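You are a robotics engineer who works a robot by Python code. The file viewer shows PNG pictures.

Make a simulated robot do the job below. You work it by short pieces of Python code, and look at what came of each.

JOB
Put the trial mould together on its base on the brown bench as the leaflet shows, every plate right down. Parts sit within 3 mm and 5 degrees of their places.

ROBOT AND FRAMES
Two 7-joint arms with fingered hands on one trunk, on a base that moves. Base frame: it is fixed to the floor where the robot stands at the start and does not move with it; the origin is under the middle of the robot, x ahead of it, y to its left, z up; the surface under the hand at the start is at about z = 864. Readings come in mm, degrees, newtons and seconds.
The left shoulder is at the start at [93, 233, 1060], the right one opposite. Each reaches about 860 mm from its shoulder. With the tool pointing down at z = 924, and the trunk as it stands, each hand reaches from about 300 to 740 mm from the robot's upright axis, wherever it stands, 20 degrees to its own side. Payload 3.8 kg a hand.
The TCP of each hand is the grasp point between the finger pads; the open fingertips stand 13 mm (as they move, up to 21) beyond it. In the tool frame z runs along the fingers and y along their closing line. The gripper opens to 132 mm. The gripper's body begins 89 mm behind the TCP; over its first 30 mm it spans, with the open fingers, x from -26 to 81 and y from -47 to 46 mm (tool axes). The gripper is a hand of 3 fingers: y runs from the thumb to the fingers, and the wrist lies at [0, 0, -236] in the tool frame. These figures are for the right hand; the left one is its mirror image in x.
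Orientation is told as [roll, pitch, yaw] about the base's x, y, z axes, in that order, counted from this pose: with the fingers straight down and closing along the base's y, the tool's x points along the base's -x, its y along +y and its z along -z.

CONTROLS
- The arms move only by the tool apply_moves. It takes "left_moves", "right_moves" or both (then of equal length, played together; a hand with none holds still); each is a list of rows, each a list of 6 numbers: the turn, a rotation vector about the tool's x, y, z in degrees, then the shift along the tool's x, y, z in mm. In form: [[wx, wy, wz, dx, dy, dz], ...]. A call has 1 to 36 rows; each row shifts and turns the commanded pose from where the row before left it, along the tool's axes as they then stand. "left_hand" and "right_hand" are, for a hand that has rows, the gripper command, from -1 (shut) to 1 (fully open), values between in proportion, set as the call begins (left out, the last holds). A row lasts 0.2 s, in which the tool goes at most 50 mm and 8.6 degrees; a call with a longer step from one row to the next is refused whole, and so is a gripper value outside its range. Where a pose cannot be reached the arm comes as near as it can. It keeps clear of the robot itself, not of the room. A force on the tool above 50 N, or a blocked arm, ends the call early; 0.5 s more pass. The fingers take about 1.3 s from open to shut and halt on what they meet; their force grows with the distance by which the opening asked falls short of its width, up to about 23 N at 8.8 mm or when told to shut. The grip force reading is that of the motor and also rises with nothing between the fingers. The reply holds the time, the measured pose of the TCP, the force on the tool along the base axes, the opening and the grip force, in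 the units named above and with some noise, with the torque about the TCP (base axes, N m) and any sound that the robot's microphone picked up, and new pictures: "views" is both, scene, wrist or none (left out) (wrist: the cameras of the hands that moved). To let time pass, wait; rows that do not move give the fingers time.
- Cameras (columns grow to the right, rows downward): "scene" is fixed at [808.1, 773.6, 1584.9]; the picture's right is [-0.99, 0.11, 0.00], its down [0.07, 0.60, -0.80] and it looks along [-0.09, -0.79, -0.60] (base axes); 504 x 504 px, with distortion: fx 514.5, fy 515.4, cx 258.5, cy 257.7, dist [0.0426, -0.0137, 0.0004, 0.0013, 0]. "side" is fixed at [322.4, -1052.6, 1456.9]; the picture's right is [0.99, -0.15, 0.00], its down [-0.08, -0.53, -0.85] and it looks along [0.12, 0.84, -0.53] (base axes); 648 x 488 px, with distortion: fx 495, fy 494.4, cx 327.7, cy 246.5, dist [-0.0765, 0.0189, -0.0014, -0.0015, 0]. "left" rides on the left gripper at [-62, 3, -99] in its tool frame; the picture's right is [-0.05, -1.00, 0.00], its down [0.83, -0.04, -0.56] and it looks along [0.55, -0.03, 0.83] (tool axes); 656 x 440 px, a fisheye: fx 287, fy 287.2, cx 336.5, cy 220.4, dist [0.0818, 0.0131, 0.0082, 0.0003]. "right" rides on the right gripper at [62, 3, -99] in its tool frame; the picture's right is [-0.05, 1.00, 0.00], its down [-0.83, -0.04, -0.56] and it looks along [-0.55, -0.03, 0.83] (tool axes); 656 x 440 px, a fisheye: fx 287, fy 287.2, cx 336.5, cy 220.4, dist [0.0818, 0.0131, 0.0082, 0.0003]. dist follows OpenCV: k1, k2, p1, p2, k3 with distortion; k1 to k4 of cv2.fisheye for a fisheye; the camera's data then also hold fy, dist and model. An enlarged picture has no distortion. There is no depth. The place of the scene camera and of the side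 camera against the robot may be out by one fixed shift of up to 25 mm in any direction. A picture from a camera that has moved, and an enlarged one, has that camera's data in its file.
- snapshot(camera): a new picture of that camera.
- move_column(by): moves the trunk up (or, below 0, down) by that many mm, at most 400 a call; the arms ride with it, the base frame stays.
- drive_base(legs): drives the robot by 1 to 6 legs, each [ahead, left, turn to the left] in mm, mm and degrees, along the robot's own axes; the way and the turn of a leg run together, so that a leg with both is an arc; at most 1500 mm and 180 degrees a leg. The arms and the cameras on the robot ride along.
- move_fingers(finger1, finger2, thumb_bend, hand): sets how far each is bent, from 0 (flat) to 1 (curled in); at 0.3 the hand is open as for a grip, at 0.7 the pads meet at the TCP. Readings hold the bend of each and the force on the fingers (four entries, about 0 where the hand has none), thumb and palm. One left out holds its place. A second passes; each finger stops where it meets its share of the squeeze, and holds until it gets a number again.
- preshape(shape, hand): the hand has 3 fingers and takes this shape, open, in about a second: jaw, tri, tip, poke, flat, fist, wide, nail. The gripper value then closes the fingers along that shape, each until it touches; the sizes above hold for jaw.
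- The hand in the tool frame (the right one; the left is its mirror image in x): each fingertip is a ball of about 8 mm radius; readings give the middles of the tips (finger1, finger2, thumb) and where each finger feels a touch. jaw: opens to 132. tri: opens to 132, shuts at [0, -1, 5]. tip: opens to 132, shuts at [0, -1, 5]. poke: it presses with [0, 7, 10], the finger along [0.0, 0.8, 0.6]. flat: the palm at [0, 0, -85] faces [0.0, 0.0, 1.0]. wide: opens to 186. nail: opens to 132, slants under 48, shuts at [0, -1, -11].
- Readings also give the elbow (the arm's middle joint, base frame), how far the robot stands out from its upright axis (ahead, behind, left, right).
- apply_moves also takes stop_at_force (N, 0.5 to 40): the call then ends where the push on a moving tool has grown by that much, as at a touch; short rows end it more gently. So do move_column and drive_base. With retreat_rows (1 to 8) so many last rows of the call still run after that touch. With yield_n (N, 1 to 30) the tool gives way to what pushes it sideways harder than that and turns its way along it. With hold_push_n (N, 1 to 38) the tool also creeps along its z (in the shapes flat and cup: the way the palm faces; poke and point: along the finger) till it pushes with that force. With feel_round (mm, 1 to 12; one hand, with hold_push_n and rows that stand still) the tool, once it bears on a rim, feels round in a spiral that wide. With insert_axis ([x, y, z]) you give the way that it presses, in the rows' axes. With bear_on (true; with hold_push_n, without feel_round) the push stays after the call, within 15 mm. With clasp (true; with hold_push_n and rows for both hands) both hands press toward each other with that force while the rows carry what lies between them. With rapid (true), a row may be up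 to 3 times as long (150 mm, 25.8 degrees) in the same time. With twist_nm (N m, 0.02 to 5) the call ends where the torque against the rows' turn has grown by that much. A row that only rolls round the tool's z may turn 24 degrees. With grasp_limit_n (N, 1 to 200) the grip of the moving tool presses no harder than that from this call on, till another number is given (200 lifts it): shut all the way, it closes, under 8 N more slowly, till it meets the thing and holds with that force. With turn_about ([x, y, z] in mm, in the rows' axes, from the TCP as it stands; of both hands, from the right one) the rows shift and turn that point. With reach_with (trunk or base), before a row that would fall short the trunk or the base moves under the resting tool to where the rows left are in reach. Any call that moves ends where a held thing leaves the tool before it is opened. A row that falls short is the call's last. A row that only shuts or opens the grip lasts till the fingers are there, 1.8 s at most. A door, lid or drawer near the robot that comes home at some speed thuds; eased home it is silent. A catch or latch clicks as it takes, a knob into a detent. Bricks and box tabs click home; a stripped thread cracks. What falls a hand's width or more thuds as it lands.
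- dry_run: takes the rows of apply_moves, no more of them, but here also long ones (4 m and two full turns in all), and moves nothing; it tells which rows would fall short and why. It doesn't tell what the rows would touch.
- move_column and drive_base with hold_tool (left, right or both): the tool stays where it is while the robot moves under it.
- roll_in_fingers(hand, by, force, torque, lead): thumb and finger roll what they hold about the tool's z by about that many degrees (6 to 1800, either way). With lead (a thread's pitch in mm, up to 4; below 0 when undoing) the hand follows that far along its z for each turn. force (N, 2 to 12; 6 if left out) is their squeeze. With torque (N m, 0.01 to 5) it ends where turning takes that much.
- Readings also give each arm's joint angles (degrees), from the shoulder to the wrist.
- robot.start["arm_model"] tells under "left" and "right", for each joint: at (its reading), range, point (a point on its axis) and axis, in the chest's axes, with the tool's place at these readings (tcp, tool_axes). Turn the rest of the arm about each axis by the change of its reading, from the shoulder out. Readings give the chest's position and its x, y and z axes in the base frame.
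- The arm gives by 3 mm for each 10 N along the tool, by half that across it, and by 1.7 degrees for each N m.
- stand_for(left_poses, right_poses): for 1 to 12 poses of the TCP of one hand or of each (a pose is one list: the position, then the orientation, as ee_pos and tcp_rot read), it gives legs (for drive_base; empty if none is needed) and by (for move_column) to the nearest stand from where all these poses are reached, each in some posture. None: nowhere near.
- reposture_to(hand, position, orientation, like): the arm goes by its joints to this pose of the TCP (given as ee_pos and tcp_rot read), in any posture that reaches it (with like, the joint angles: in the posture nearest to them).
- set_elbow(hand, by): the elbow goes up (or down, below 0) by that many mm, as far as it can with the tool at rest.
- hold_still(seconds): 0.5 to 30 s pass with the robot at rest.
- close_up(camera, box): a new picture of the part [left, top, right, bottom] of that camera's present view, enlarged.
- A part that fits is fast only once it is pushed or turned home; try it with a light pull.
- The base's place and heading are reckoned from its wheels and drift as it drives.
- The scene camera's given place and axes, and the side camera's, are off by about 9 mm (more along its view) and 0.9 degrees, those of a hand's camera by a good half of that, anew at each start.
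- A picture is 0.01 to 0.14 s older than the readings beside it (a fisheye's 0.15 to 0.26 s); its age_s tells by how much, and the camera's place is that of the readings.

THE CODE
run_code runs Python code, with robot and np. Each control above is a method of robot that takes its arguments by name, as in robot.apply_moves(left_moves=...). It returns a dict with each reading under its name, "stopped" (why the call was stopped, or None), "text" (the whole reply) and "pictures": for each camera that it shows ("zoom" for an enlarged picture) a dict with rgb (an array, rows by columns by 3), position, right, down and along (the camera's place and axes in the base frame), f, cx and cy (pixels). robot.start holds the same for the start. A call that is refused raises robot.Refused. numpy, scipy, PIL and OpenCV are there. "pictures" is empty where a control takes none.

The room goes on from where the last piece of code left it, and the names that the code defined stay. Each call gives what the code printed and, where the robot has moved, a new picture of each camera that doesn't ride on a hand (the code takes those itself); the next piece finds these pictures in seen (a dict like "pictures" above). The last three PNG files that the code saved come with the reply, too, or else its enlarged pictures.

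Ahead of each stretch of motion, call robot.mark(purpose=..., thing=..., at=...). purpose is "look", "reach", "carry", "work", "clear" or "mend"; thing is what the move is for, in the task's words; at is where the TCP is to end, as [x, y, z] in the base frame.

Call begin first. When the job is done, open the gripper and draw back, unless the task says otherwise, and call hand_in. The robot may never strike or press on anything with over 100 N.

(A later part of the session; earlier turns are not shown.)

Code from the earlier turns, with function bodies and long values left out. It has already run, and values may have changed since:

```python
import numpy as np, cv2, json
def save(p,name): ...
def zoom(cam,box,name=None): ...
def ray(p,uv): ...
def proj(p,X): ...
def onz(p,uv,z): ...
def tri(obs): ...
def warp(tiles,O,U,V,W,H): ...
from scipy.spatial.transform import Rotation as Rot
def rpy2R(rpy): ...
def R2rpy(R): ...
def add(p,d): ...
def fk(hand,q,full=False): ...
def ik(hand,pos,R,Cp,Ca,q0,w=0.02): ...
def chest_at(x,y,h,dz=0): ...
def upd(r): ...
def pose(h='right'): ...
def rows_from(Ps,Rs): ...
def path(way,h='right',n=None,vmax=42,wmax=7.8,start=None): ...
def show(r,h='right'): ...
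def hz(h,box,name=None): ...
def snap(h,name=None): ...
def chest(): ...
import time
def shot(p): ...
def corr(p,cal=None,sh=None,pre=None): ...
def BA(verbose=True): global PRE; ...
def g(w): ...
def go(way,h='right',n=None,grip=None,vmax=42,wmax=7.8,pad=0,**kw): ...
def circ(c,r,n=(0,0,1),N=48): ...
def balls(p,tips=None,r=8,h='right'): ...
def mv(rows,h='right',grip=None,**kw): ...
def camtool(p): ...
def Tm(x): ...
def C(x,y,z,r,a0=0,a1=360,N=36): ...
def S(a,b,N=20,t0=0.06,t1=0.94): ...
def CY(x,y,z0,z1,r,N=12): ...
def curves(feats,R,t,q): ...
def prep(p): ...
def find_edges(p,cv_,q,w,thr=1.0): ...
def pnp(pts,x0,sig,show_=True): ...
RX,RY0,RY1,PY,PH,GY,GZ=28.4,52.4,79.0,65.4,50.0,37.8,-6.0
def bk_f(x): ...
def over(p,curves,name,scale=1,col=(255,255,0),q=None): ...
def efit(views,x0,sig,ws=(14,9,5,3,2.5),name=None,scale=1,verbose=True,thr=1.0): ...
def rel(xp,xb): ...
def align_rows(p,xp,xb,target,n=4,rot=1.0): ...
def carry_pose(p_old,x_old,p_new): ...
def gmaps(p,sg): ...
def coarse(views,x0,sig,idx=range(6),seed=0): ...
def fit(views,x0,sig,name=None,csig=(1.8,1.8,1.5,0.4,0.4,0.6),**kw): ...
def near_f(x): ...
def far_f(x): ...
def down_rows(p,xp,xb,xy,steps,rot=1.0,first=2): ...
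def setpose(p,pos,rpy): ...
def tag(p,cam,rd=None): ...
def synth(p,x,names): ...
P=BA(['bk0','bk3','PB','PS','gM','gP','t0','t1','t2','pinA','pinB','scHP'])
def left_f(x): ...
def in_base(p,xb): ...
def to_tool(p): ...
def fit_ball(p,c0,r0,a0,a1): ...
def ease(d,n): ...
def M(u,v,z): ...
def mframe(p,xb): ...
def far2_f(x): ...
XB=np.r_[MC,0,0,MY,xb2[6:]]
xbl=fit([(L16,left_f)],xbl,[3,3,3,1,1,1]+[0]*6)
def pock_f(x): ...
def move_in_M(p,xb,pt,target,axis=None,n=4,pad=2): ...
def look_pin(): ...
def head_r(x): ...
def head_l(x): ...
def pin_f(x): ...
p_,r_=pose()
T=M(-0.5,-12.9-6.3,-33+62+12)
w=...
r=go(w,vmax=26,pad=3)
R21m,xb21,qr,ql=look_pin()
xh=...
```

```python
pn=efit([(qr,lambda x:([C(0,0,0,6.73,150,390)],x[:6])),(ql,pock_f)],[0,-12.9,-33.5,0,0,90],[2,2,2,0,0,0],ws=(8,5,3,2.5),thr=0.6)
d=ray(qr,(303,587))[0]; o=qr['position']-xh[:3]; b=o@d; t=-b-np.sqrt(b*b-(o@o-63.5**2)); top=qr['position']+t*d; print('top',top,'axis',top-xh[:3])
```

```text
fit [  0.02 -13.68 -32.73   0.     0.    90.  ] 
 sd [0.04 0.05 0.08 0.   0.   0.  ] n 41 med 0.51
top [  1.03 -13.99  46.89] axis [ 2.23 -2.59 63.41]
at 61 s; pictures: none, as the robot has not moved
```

```python
r=mv(move_in_M(R21m,xb21,xh[:3],[0.0,-13.4,-27],axis=top-xh[:3],n=5,pad=3))
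R22m,xb22,qr,ql=look_pin()
xh=fit([(qr,head_r),(ql,head_l)],[0,-13,-27,0,0,90,5.8,2.8],[3,3,3,3,3,0,0,0],name='a.png',csig=(1,1,1,0.5,0.5,0.01))
pn=efit([(qr,lambda x:([C(0,0,0,6.73,175,365)],x[:6])),(ql,lambda x:([C(0,0,0,6.73,40,230)],x[:6]))],[0,-13.2,-33.3,0,0,90],[2,2,0.5,0,0,0],ws=(8,5,3,2.5),thr=0.6,name='b.png')
```

```text
t 62.3 stop None pos [626.6, -177.9, 946.4] rot [-2.2, 1.5, 70.6] F [-0.3, 0.3, -0.3] T [-0.03, -0.01, 0.0] w 11.7 gf 2.4
  tips [[12.3, 15.1, 5.0], [-12.1, 5.4, 3.7], [0.7, -9.0, 5.5]] ff [0.0, 2.6, 0.0, 0.0, 2.5, 0.0] q [142.4, 20.8, -89.3, 63.5, -66.5, 89.0, 71.9]
   ["right joints allow a turn about the tool's z of: [130.0, -240.0]", 'right_touch: [-, [-9.7, -0.2, 4.1], [-4.8, -4.2, 3.9]]']
[ 635.48 -159.27  918.83   -0.19    0.09   70.59] [ 635.25 -157.01  917.63   -0.02    0.53   71.16]
fit [ -0.13 -13.73 -27.64  -1.8   -2.03  90.     5.8    2.8 ] 
 sd [0.03 0.04 0.06 0.7  0.75 0.   0.   0.  ] n 73 med 0.16
fit [ -0.36 -12.93 -32.83   0.     0.    90.  ] 
 sd [0.05 0.04 0.06 0.   0.   0.  ] n 44 med 0.28
at 62 s; pictures: scene, side, a.png, b.png
```

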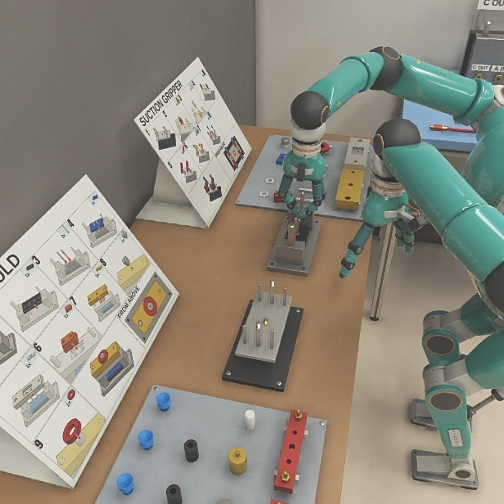

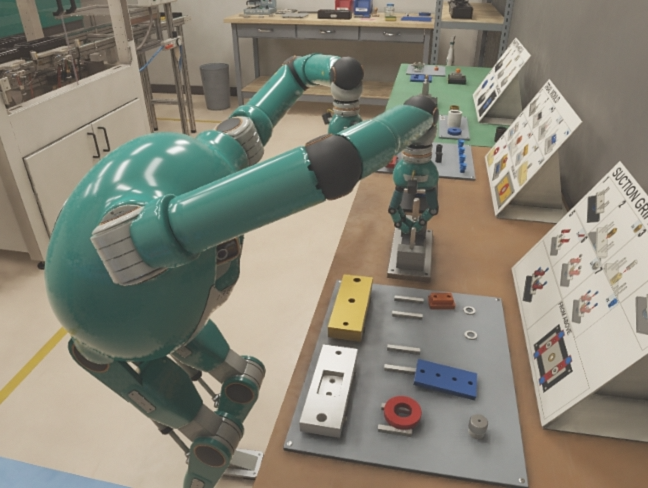

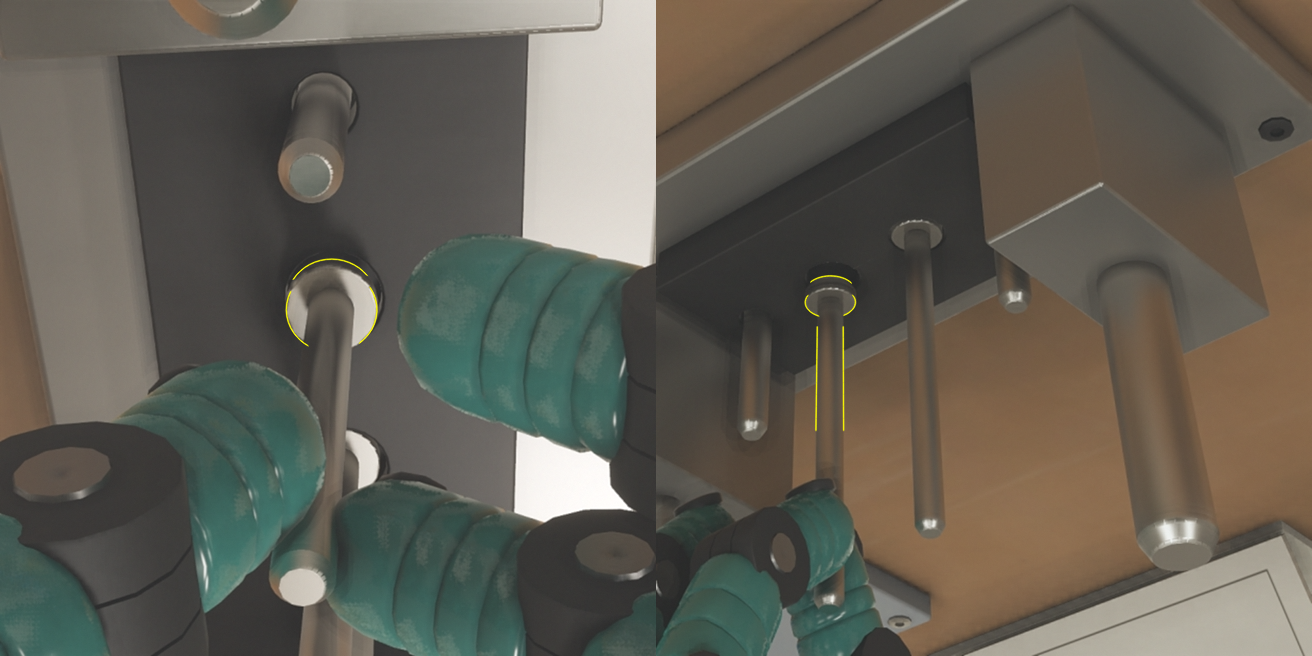

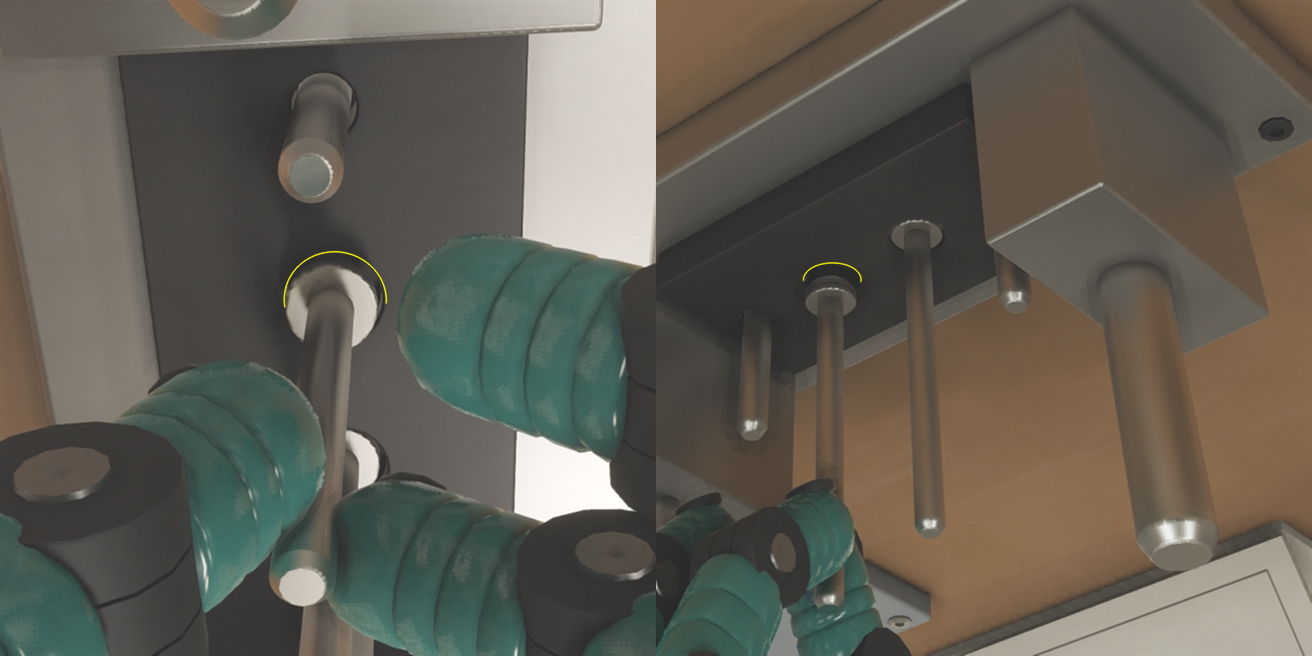

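```python
rows=move_in_M(R22m,xb22,xh[:3],[-0.3,-13.0,-33.8],n=6,pad=0)
r=mv(rows,stop_at_force=2.0)
time.sleep(0.3)
hz('right',[275,105,395,245],'a.png'); hz('left',[305,290,415,400],'b.png')
```

```text
t 64.0 stop None pos [626.9, -175.6, 941.8] rot [-2.2, 1.5, 70.6] F [0.3, 0.7, -0.5] T [0.02, 0.0, 0.03] w 11.7 gf 2.7
  tips [[12.3, 15.1, 5.0], [-12.1, 5.4, 3.7], [0.7, -9.0, 5.5]] ff [0.0, 2.6, 0.0, 0.0, 2.6, 0.0] q [142.0, 20.3, -89.5, 63.2, -66.8, 88.6, 71.9]
   ["right joints allow a turn about the tool's z of: [130.0, -240.0]", 'right_touch: [-, [-9.2, 0.0, 2.9], [-5.2, -3.7, 4.6]]']
at 64 s; pictures: scene, side, a.png, b.png
```

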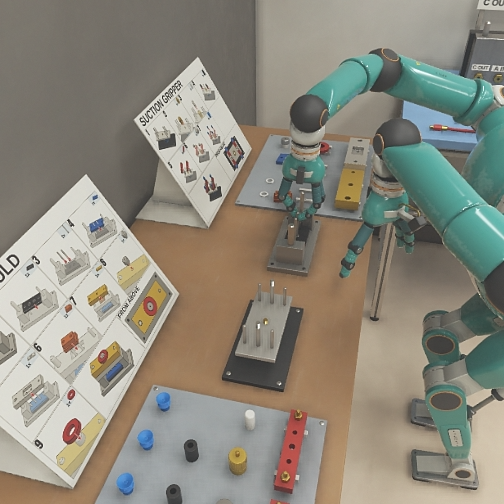

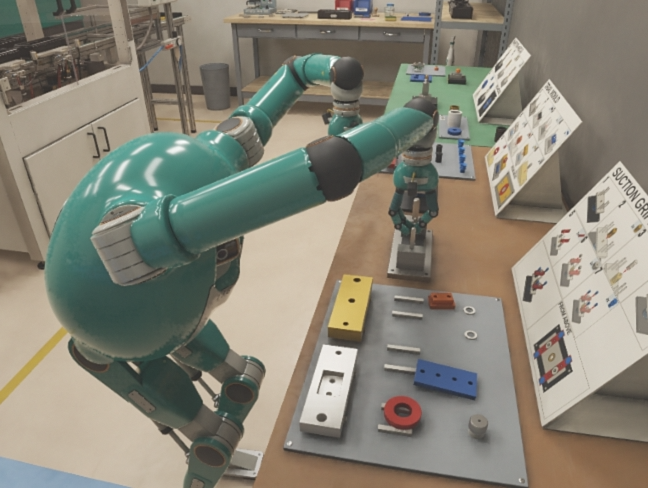

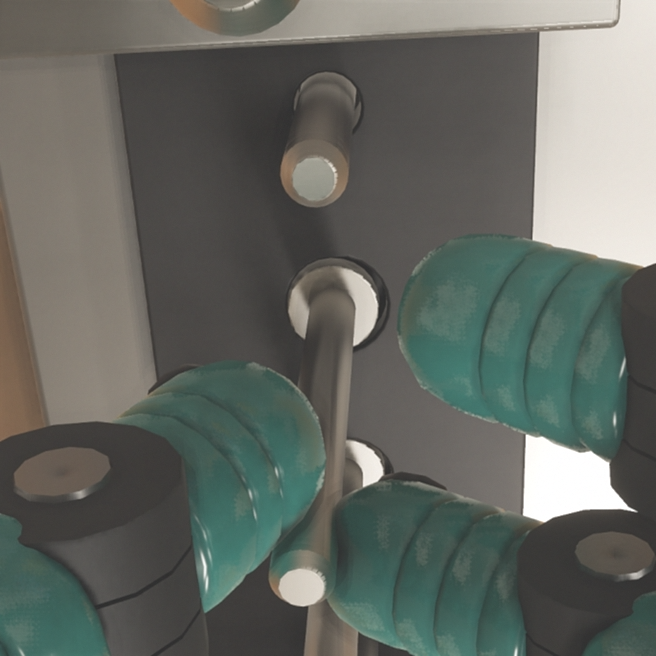

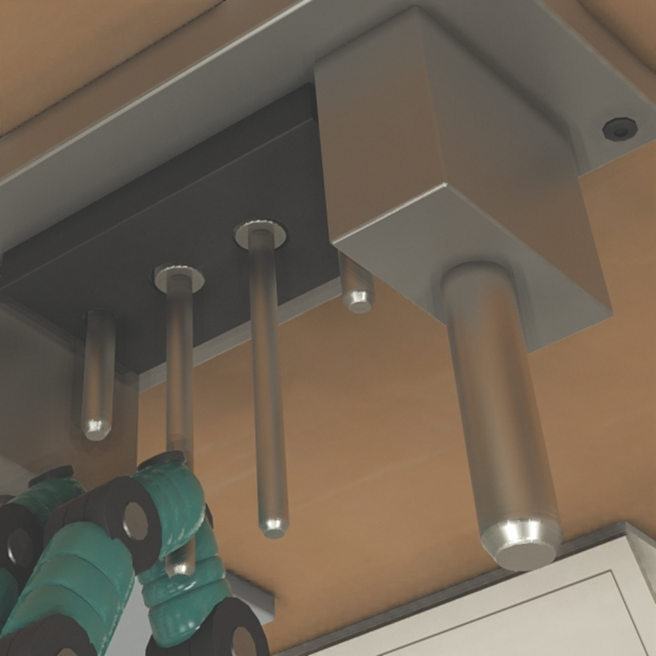

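```python
robot.mark(purpose="clear",thing="second ejector pin",at=[627.,-176.,990.])
r=upd(robot.move_fingers(finger2=0.655,thumb_bend=0.645,hand="right")); show(r)
p_,r_=pose()
r=go([[p_[0],p_[1],982,-1,0.7,70.6]],vmax=20,n=4)
DZ=np.array([0,0,2.4])
blC=(P['bl0']+P['bl3'])/2+DZ; blA=P['bl0']-P['bl3']; blA/=np.linalg.norm(blA); blY=np.degrees(np.arctan2(blA[1],blA[0])); blT=np.degrees(np.arcsin(blA[2])); print(blC,blY,blT)
Rg=rpy2R([0,-blT,blY]); tgt=blC+blA*2-Rg[:,2]*32
robot.mark(purpose="reach",thing="blue plate",at=[float(x) for x in blC+blA*2])
r=go([[p_[0]-4,p_[1]-30,1000,0,0,76],[600,-400,990,0,-3,125],[tgt[0],tgt[1]+8,945,0,-blT,blY-2],[*tgt,0,-blT,blY]],grip=g(64),vmax=40,pad=2,grasp_limit_n=200)
R23m=hz('right',[225,40,435,290]); snap('right','b.png')
def bl_f(x):
    W,L,rh,rp,yp=x[6:11]
    return [C(0,-GY,0,rh),C(0,GY,0,rh),C(0,-yp,0,rp),C(0,yp,0,rp),S((W,-L,0),(W,-2,0)),S((W,18,0),(W,L,0)),S((-W,-L,0),(-W,-22,0)),S((-W,24,0),(-W,L,0)),S((W,L,0),(-W,L,0)),S((W,-L,0),(-W,-L,0))],x[:6]
xq=fit([(R23m,bl_f)],np.r_[blC,blT,0,blY,24.74,47.77,4.1,4.0,12.92],[3,3,3,2,2,2,0,0,0.5,0.5,0],name='a.png')
def intool(p,x):
    R,t=Tm(x); return np.r_[p['Rt'].T@(t-p['tcp']),np.degrees(Rot.from_matrix(p['Rt'].T@R@np.array([[0,-1,0],[-1,0,0],[0,0,-1.]])).as_rotvec())]
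print(intool(R23m,xq))
hz('left',[305,290,415,400],'c.png')
```

```text
t 65.3 stop None pos [626.9, -176.1, 941.9] rot [-2.2, 1.5, 70.6] F [0.6, 0.0, -0.4] T [0.02, -0.02, -0.01] w 19.9 gf 0.1
  tips [[12.3, 15.1, 5.0], [-12.7, 15.5, 5.4], [-0.2, -18.6, 3.6]] ff [0.0, 0.0, 0.0, 0.1, 0.0, 0.1] q [142.0, 20.4, -89.5, 63.3, -66.8, 88.6, 71.9]
t 66.4 stop None pos [628.8, -178.3, 982.8] rot [-0.7, 0.7, 70.7] F [-0.1, -0.1, 0.8] T [0.02, 0.02, 0.01] w 19.9 gf 0.1
  tips [[12.3, 15.1, 5.0], [-12.7, 15.5, 5.4], [-0.2, -18.6, 3.6]] ff [0.1, 0.0, 0.0, 0.0, 0.0, 0.1] q [144.4, 20.4, -87.2, 58.3, -64.2, 93.3, 68.8]
   ["right joints allow a turn about the tool's z of: [110.0, -240.0]"]
[ 582.39 -542.55  881.98] 156.652988041012 5.04526982337313
t 70.1 stop None pos [583.1, -542.7, 914.2] rot [0.0, -5.0, 156.5] F [0.0, 0.4, 0.6] T [0.0, 0.0, -0.03] w 63.1 gf 0.0
  tips [[12.1, 40.2, 5.6], [-11.9, 39.7, 4.6], [-0.2, -41.0, 4.3]] ff [0.1, 0.1, 0.0, 0.0, 0.0, 0.1] q [121.5, 65.3, -80.4, 77.0, -74.8, 96.7, -45.8]
   ["right joints allow a turn about the tool's z of: [220.0, -120.0]"]
fit [ 583.05 -543.51  883.02    4.77    0.06  156.58   24.74   47.77    3.87    3.78   12.92] 
 sd [0.04 0.03 0.09 0.11 0.31 0.05 0.   0.   0.03 0.03 0.  ] n 215 med 0.11
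[ 3.    0.76 31.03 -0.06  0.23 -0.08]
at 70 s; pictures: scene, side, b.png, a.png, c.png
```

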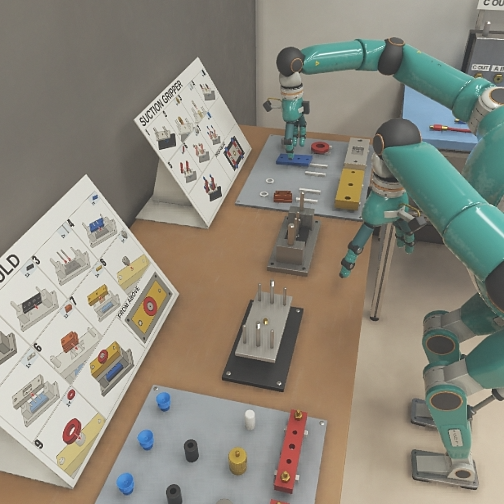

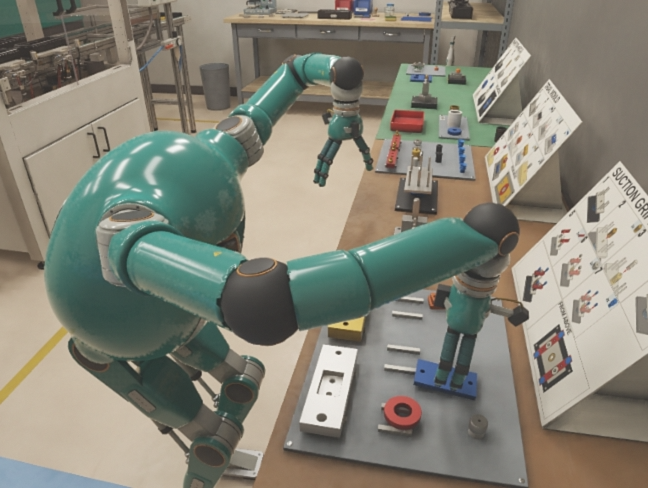

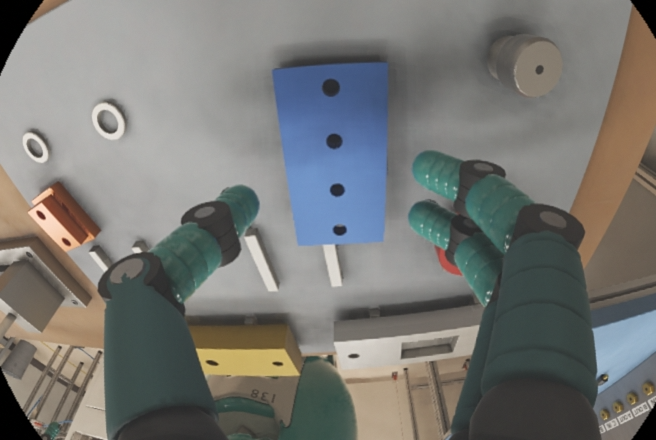

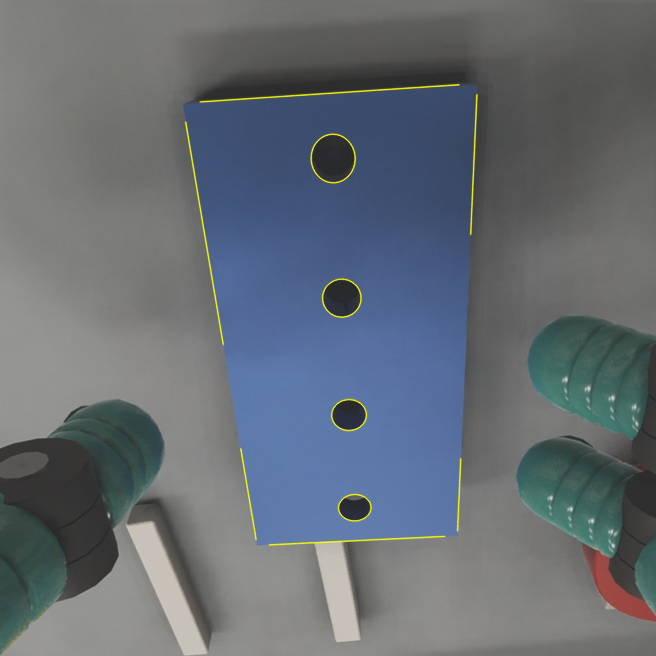

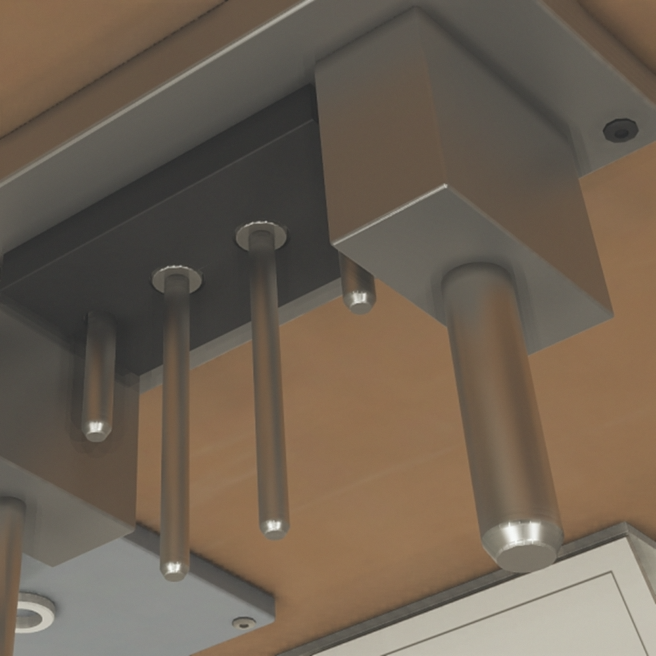

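```python
r=mv(ease([0,0,0,0,1.5,29.3],8),stop_at_force=3)
r=mv([[0]*6]*4,grip=-1)
R24m=hz('right',[225,40,435,290])
xq=fit([(R24m,bl_f)],carry_pose(R23m,xq,R23m),[3,3,3,2,2,2,0,0,0,0,0],name='a.png'); print(intool(R24m,xq))
```

```text
t 72.0 stop None pos [580.4, -543.2, 885.2] rot [0.0, -5.0, 156.4] F [0.1, -0.5, -0.2] T [0.01, 0.03, -0.04] w 63.1 gf 0.1
  tips [[12.1, 40.2, 5.6], [-11.9, 39.7, 4.6], [-0.2, -41.0, 4.3]] ff [0.0, 0.0, 0.0, 0.0, 0.0, 0.0] q [118.7, 65.7, -80.8, 79.2, -76.0, 93.7, -45.1]
   ["right joints allow a turn about the tool's z of: [220.0, -120.0]"]
t 73.8 stop None pos [580.3, -543.3, 885.1] rot [0.0, -5.0, 156.4] F [0.0, -0.4, -0.1] T [0.01, -0.01, 0.01] w 45.0 gf 23.1
  tips [[10.8, 30.3, 4.7], [-11.6, 29.9, 5.3], [-0.4, -30.6, 3.7]] ff [10.8, 10.6, 0.0, 0.0, 21.0, 0.0] q [118.6, 65.7, -80.8, 79.2, -76.0, 93.7, -45.1]
   ["right joints allow a turn about the tool's z of: [220.0, -120.0]", 'right_touch: [[11.8, 24.7, 5.1], [-12.0, 25.3, 5.0], [-0.6, -25.2, 3.6]]']
fit [ 582.74 -544.55  881.95    4.85   -0.04  156.62   24.74   47.77    3.87    3.78   12.92] 
 sd [0.03 0.02 0.06 0.07 0.21 0.04 0.   0.   0.   0.   0.  ] n 215 med 0.16
[ 3.    0.17  2.9   0.02  0.15 -0.22]
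at 74 s; pictures: scene, side, a.png
```

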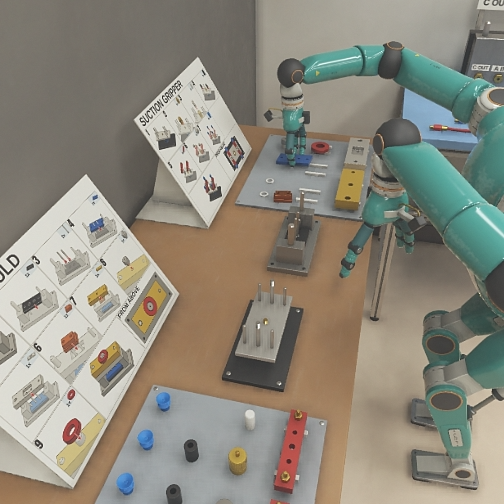

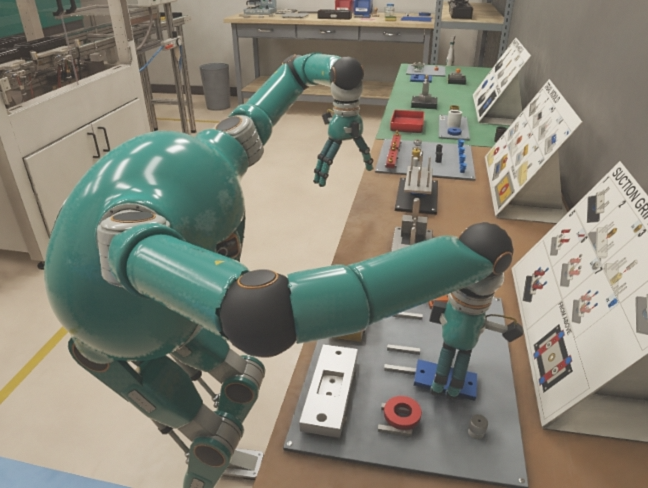

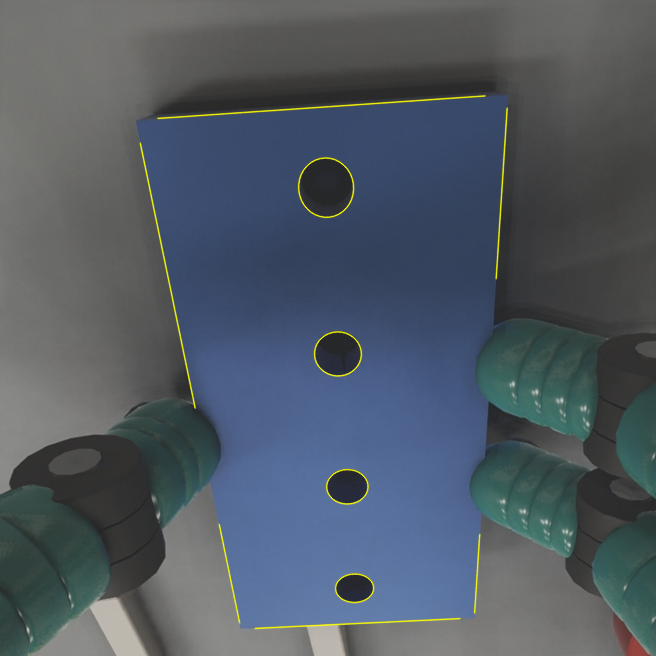

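```python
p_,r_=pose(); MC=np.array([636.3,-159.0,919.0]); XB[:3]=MC
T=M(0.2,3.0,30.3+9+13)
robot.mark(purpose="carry",thing="blue plate",at=[float(T[0]),float(T[1]),899.])
w=[[p_[0]+1,p_[1]-0.4,905,0,-5,156.4],[585,-520,965,0,-3,146],[605,-350,1005,0,0,102],[*M(0,-20,88),0,0,72.5],[*M(0.2,3,74),0,0,70.65],[*T,0,0,70.65]]
r=go(w,vmax=32,wmax=7,pad=3)
def look3(lz=[305,290,415,400],fb=[275,215,415,355]):
    n_=hz('right',[240,0,410,140]); f_=hz('right',fb); m_=hz('right',[225,40,435,290]); l_=hz('left',[265,255,425,415]); return n_,f_,m_,l_
R25n,R25f,R25m,L25=look3(); snap('right','a.png'); save(L25,'b.png'); save(R25f,'c.png')
```

```text
t 78.5 stop None pos [636.3, -155.4, 971.3] rot [-0.3, 0.1, 70.8] F [-0.3, 0.1, -0.5] T [0.0, -0.02, 0.03] w 44.9 gf 23.0
  tips [[10.8, 30.3, 4.7], [-11.6, 29.9, 5.3], [-0.4, -30.6, 3.7]] ff [10.4, 10.5, 0.0, 0.1, 20.6, 0.0] q [142.4, 15.5, -85.2, 52.8, -66.4, 93.7, 68.2]
   ["right joints allow a turn about the tool's z of: [110.0, -240.0]", 'right_touch: [[11.9, 25.1, 4.6], [-11.6, 26.0, 5.2], [-0.8, -24.6, 5.4]]']
at 79 s; pictures: scene, side, a.png, b.png, c.png
```

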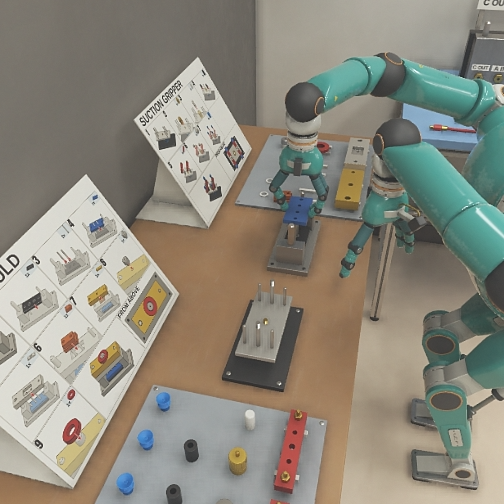

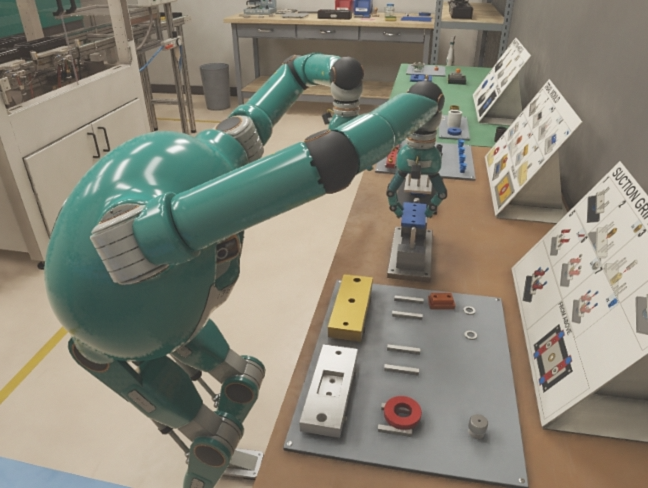

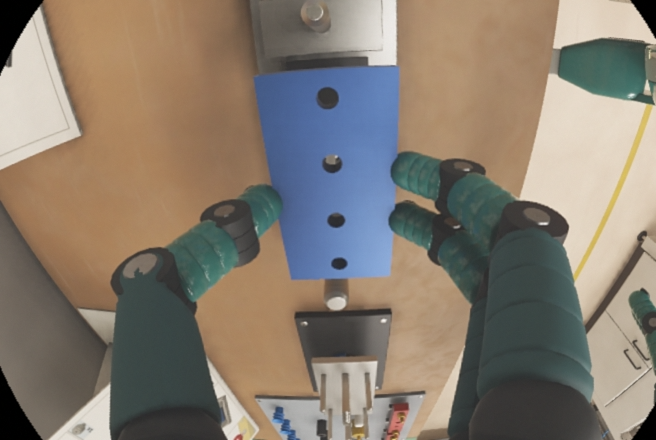

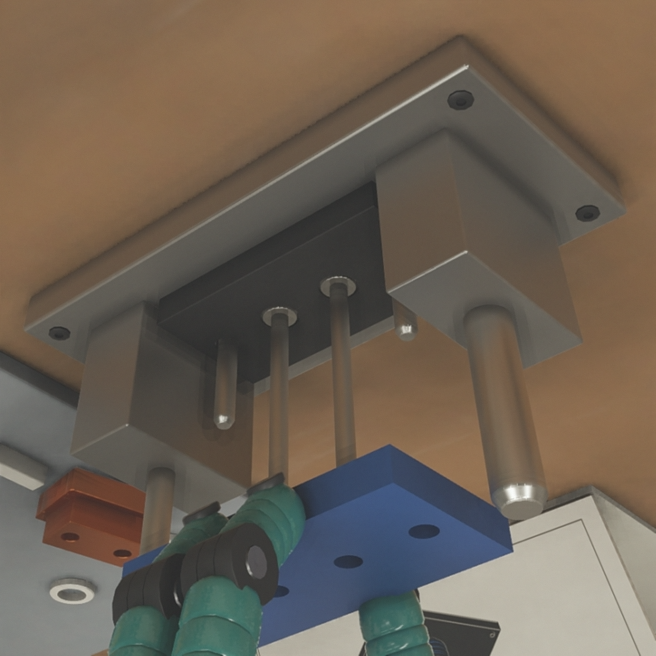

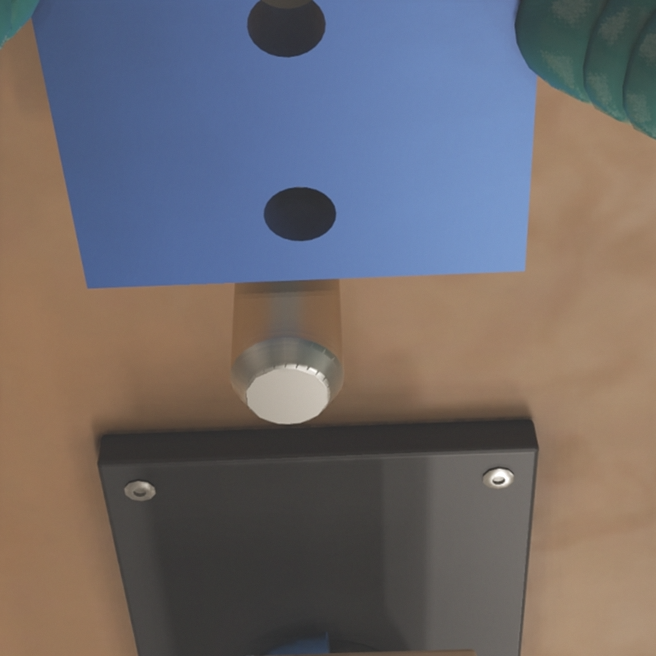

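```python
def far3_f(x):
    rb,fb,ch=x[8],x[9],x[11]
    return [C(0,PY,PH,fb),C(0,PY,PH-ch,rb,170,370,20),CY(0,PY,38,PH-ch,rb)],x[:6]
xb25=fit([(R25n,near_f),(R25f,far3_f)],XB,[3,3,3,0.4,0.4,1]+[0]*6,name='a.png')
xq25=fit([(R25m,bl_f)],carry_pose(R24m,xq,R25m),[3,3,3,2,2,2,0,0,0,0,0],csig=(.5,.5,.5,.4,.4,.4))
print('plate in tool',intool(R25m,xq25)); print('rel',rel(xq25,xb25))
def left2_f(x):
    rs,fs,rb,fb,c1_,c2_=x[6:12]
    return [C(0,PY,PH,fb),CY(0,PY,3,PH-c2_,rb),CY(0,-PY,8,25,rs),S((-RX,RY1,0),(RX,RY1,0)),S((-RX,RY1,0),(-RX,RY0,0)),S((-RX,RY0,0),(-RX,RY0,-40)),S((RX,RY1,0),(RX,RY1,-40)),S((RX,RY1,0),(RX,RY0+8,0)),S((-RX,-RY0,0),(-RX,-RY1,0)),S((-RX,-RY1,0),(-RX,-RY1,-40)),S((-RX,-RY0,0),(RX-8,-RY0,0)),S((RX,-RY0,0),(RX,-RY0,-20))],x[:6]
xl=fit([(L25,left2_f)],xbl,[3,3,3,0.2,0.2,0.3]+[0]*6)
ql=mframe(L25,xl); qr=mframe(R25m,xb25)
for v0 in(-12.9,12.9):
    efit([(ql,lambda x:([CY(0,0,6,42,2.95,25),C(0,0,0,5.8,-10,75,12),C(0,0,0,5.8,200,290,12)],x[:6]))],[0.3,v0,-33.4,0,0,90],[0.5,0.5,0.3,0.1,0.1,0],ws=(6,4,3))
def bl_l(x):
    W,L=24.74,47.77
    return [C(0,GY,0,3.87),C(0,12.92,0,3.78),S((W,L,0),(-W,L,0)),S((-W,L,0),(-W,24,0)),S((W,L,0),(W,-20,0))],x[:6]
rr=rel(xq25,xb25)
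x2=efit([(ql,bl_l),(qr,bl_f)],np.r_[rr[:5],90+rr[5],xq25[6:]],[2,2,2,1,1,1,0,0,0,0,0],ws=(8,5,3,2.5),name='b.png')
```

```text
fit [ 637.25 -159.87  920.41   -0.02    0.27   70.66    4.43    2.44    6.91    4.87    3.24    3.08] 
 sd [0.03 0.03 0.04 0.04 0.03 0.01 0.   0.   0.   0.   0.   0.  ] n 167 med 0.16
fit [ 635.32 -158.29  968.18   -0.41    0.38   71.03   24.74   47.77    3.87    3.78   12.92] 
 sd [0.02 0.03 0.06 0.07 0.21 0.03 0.   0.   0.   0.   0.  ] n 209 med 0.15
plate in tool [ 3.05 -0.01  3.13 -0.67  0.31 -0.23]
rel [-2.57  0.83 47.76 -0.4   0.11  0.37]
fit [ 635.41 -157.16  917.19    0.2     0.17   70.8     4.43    2.44    6.91    4.87    3.24    3.08] 
 sd [0.12 0.18 0.13 0.04 0.12 0.06 0.   0.   0.   0.   0.   0.  ] n 161 med 0.3
fit [  0.19 -13.71 -33.14   0.01  -0.01  90.  ] 
 sd [0.27 0.25 0.22 0.09 0.09 0.  ] n 64 med 0.17
fit [  0.37  12.06 -33.1   -0.    -0.    90.  ] 
 sd [0.28 0.22 0.23 0.09 0.09 0.  ] n 70 med 0.15
fit [-2.55  0.57 48.1  -0.35  0.27 90.36 24.74 47.77  3.87  3.78 12.92] 
 sd [0.02 0.03 0.04 0.07 0.09 0.03 0.   0.   0.   0.   0.  ] n 296 med 0.22
at 79 s; pictures: a.png, b.png
```

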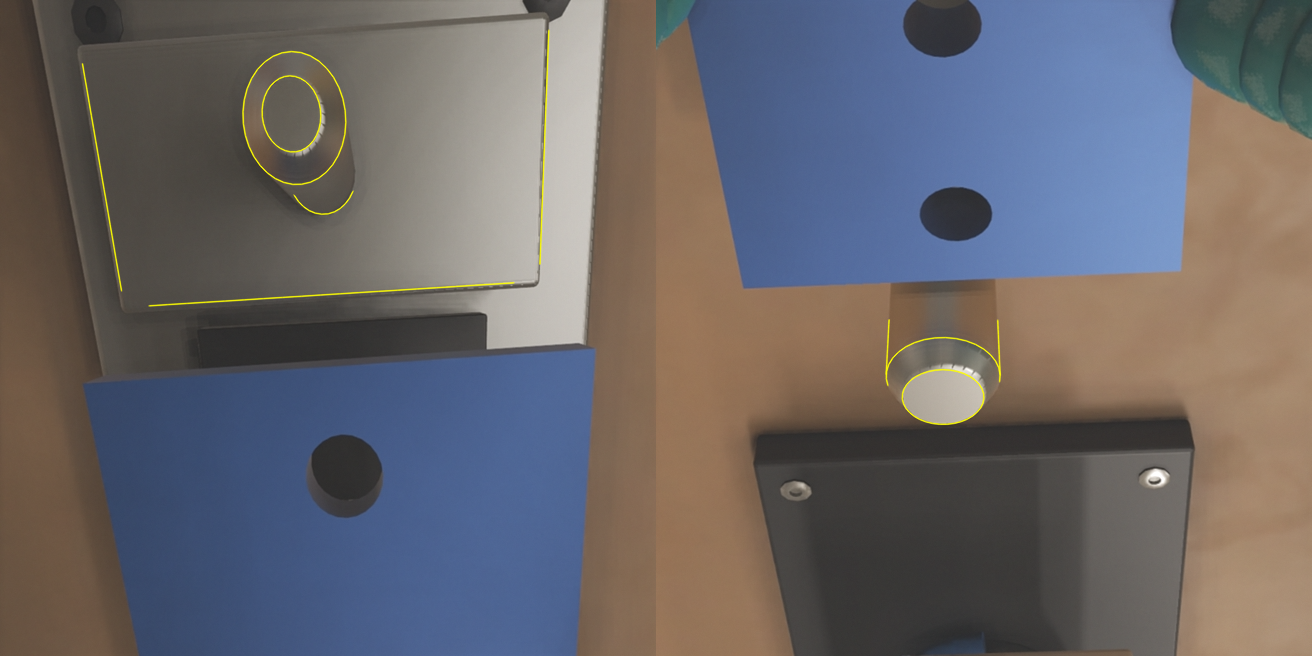

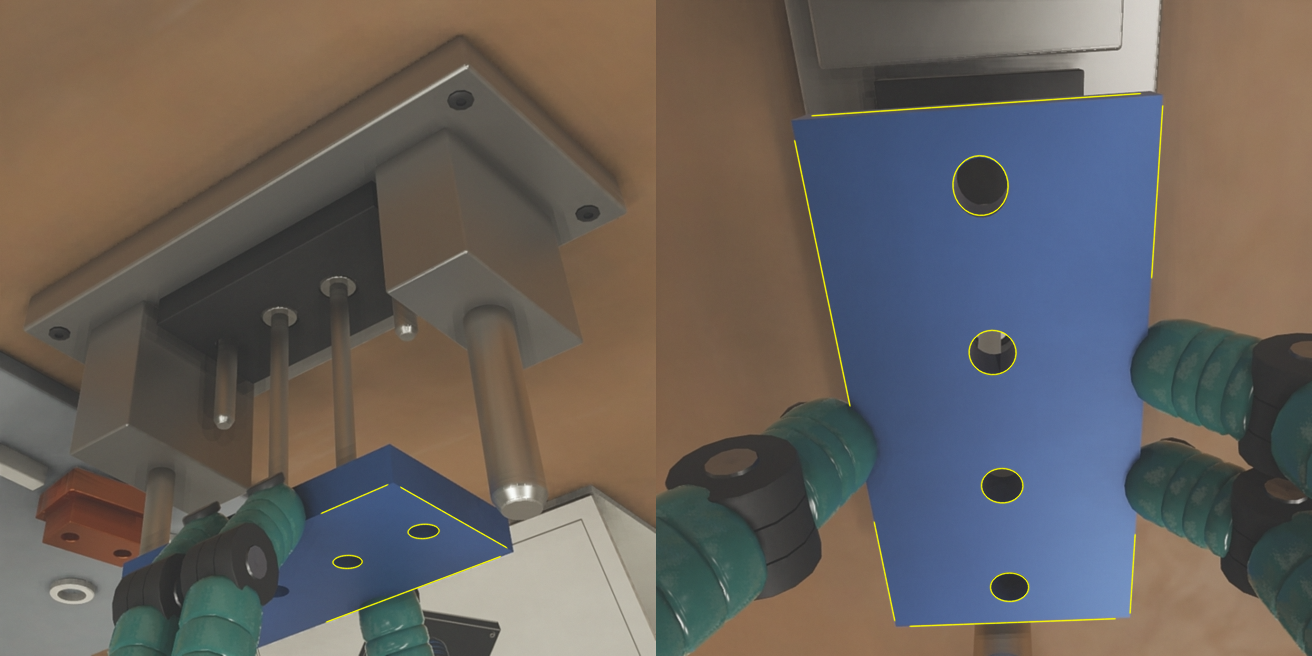

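```python
r=mv(align_rows(R25m,xq25,xb25,[0.25,-0.45,42.8],n=4)+[[0]*6]*2)
R26n,R26f,R26m,L26=look3()
xb26=fit([(R26n,near_f),(R26f,far3_f)],xb25,[3,3,3,0.4,0.4,1]+[0]*6,name='a.png')
xq26=fit([(R26m,bl_f)],carry_pose(R25m,xq25,R26m),[3,3,3,2,2,2,0,0,0,0,0],csig=(.5,.5,.5,.4,.4,.4))
print('rel',rel(xq26,xb26)); hz('right',[295,120,375,200],'b.png')
```

```text
t 79.8 stop None pos [636.3, -158.0, 966.7] rot [-0.3, 0.1, 70.8] F [-0.2, 0.8, -0.6] T [0.02, 0.02, -0.02] w 44.9 gf 23.4
  tips [[10.8, 30.3, 4.7], [-11.6, 29.9, 5.3], [-0.4, -30.6, 3.7]] ff [10.5, 10.5, 0.0, 0.1, 20.4, 0.1] q [141.9, 15.7, -85.4, 53.0, -66.7, 93.3, 67.9]
   ["right joints allow a turn about the tool's z of: [110.0, -240.0]", 'right_touch: [[11.8, 25.1, 4.6], [-12.2, 24.9, 5.8], [-0.1, -25.1, 5.8]]']
fit [ 635.66 -159.53  920.34    0.06   -0.22   70.66    4.43    2.44    6.91    4.87    3.24    3.08] 
 sd [0.03 0.03 0.04 0.04 0.03 0.01 0.   0.   0.   0.   0.   0.  ] n 157 med 0.25
fit [ 635.35 -160.85  963.48   -0.36    0.29   71.03   24.74   47.77    3.87    3.78   12.92] 
 sd [0.02 0.03 0.06 0.07 0.23 0.03 0.   0.   0.   0.   0.  ] n 202 med 0.15
rel [ 0.3  -1.31 43.14 -0.42  0.51  0.37]
at 80 s; pictures: scene, side, a.png, b.png
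```

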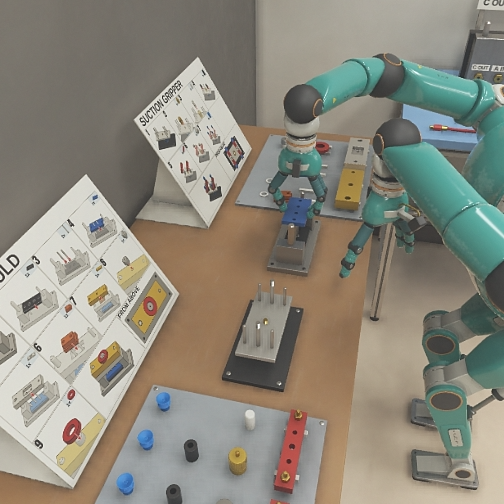

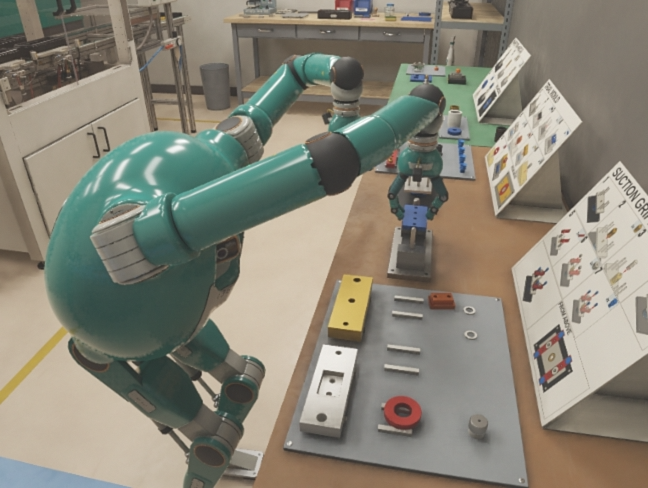

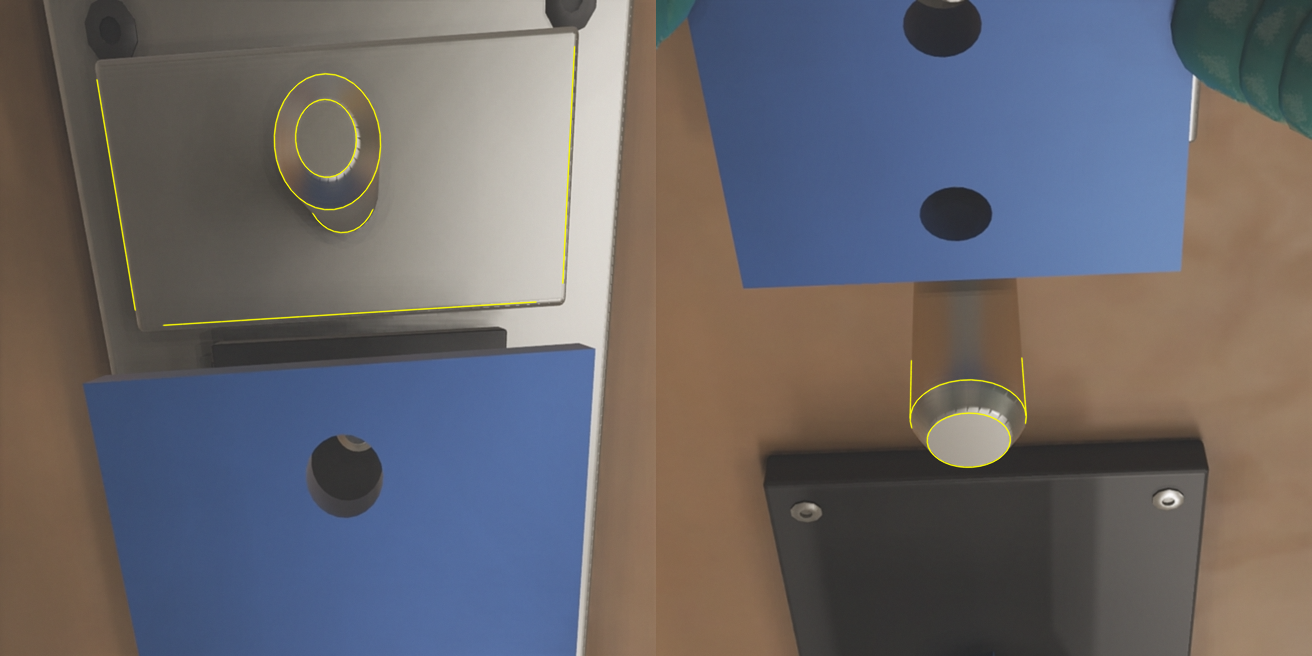

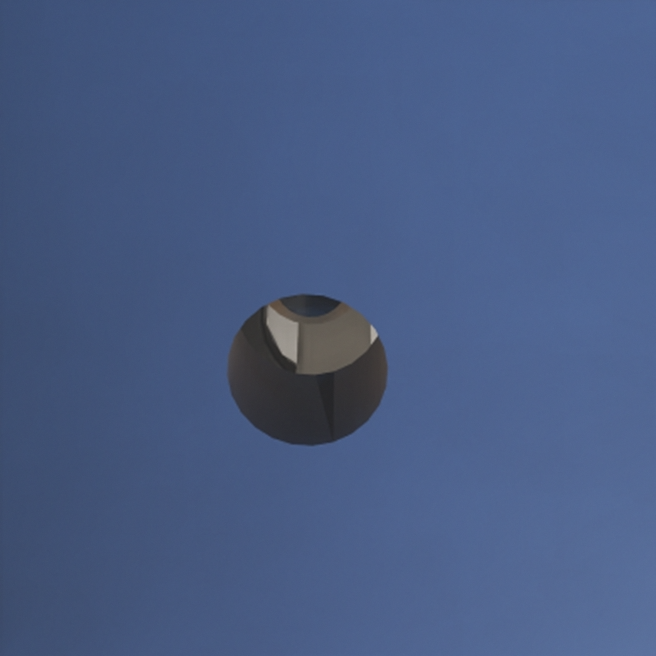

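```python
rows=down_rows(R26m,xq26,xb26,[0.2,-0.4],[0.5,1,2,2,3,4,5,5,5,5,5,4,3,2,2,3,4,4,3,2,1.5,1.5,1.5,1.5],rot=0)
r=mv(rows,stop_at_force=6)
time.sleep(0.3); snap('right','a.png'); hz('left',[265,255,425,415],'b.png')
```

```text
t 84.9 stop None pos [637.3, -154.4, 897.2] rot [-0.5, -0.2, 70.6] F [-0.9, -1.0, 3.7] T [-0.08, -0.08, 0.01] w 44.9 gf 23.2
  tips [[10.8, 30.3, 4.7], [-11.6, 29.9, 5.3], [-0.4, -30.6, 3.7]] ff [11.1, 11.6, 0.1, 0.0, 22.7, 0.1] q [136.2, 15.9, -87.9, 59.0, -70.1, 86.2, 71.4]
   ["right joints allow a turn about the tool's z of: [130.0, -240.0]", 'right_touch: [[12.5, 25.1, 4.8], [-11.9, 24.3, 5.3], [0.2, -25.1, 4.5]]']
at 85 s; pictures: scene, side, a.png, b.png
```

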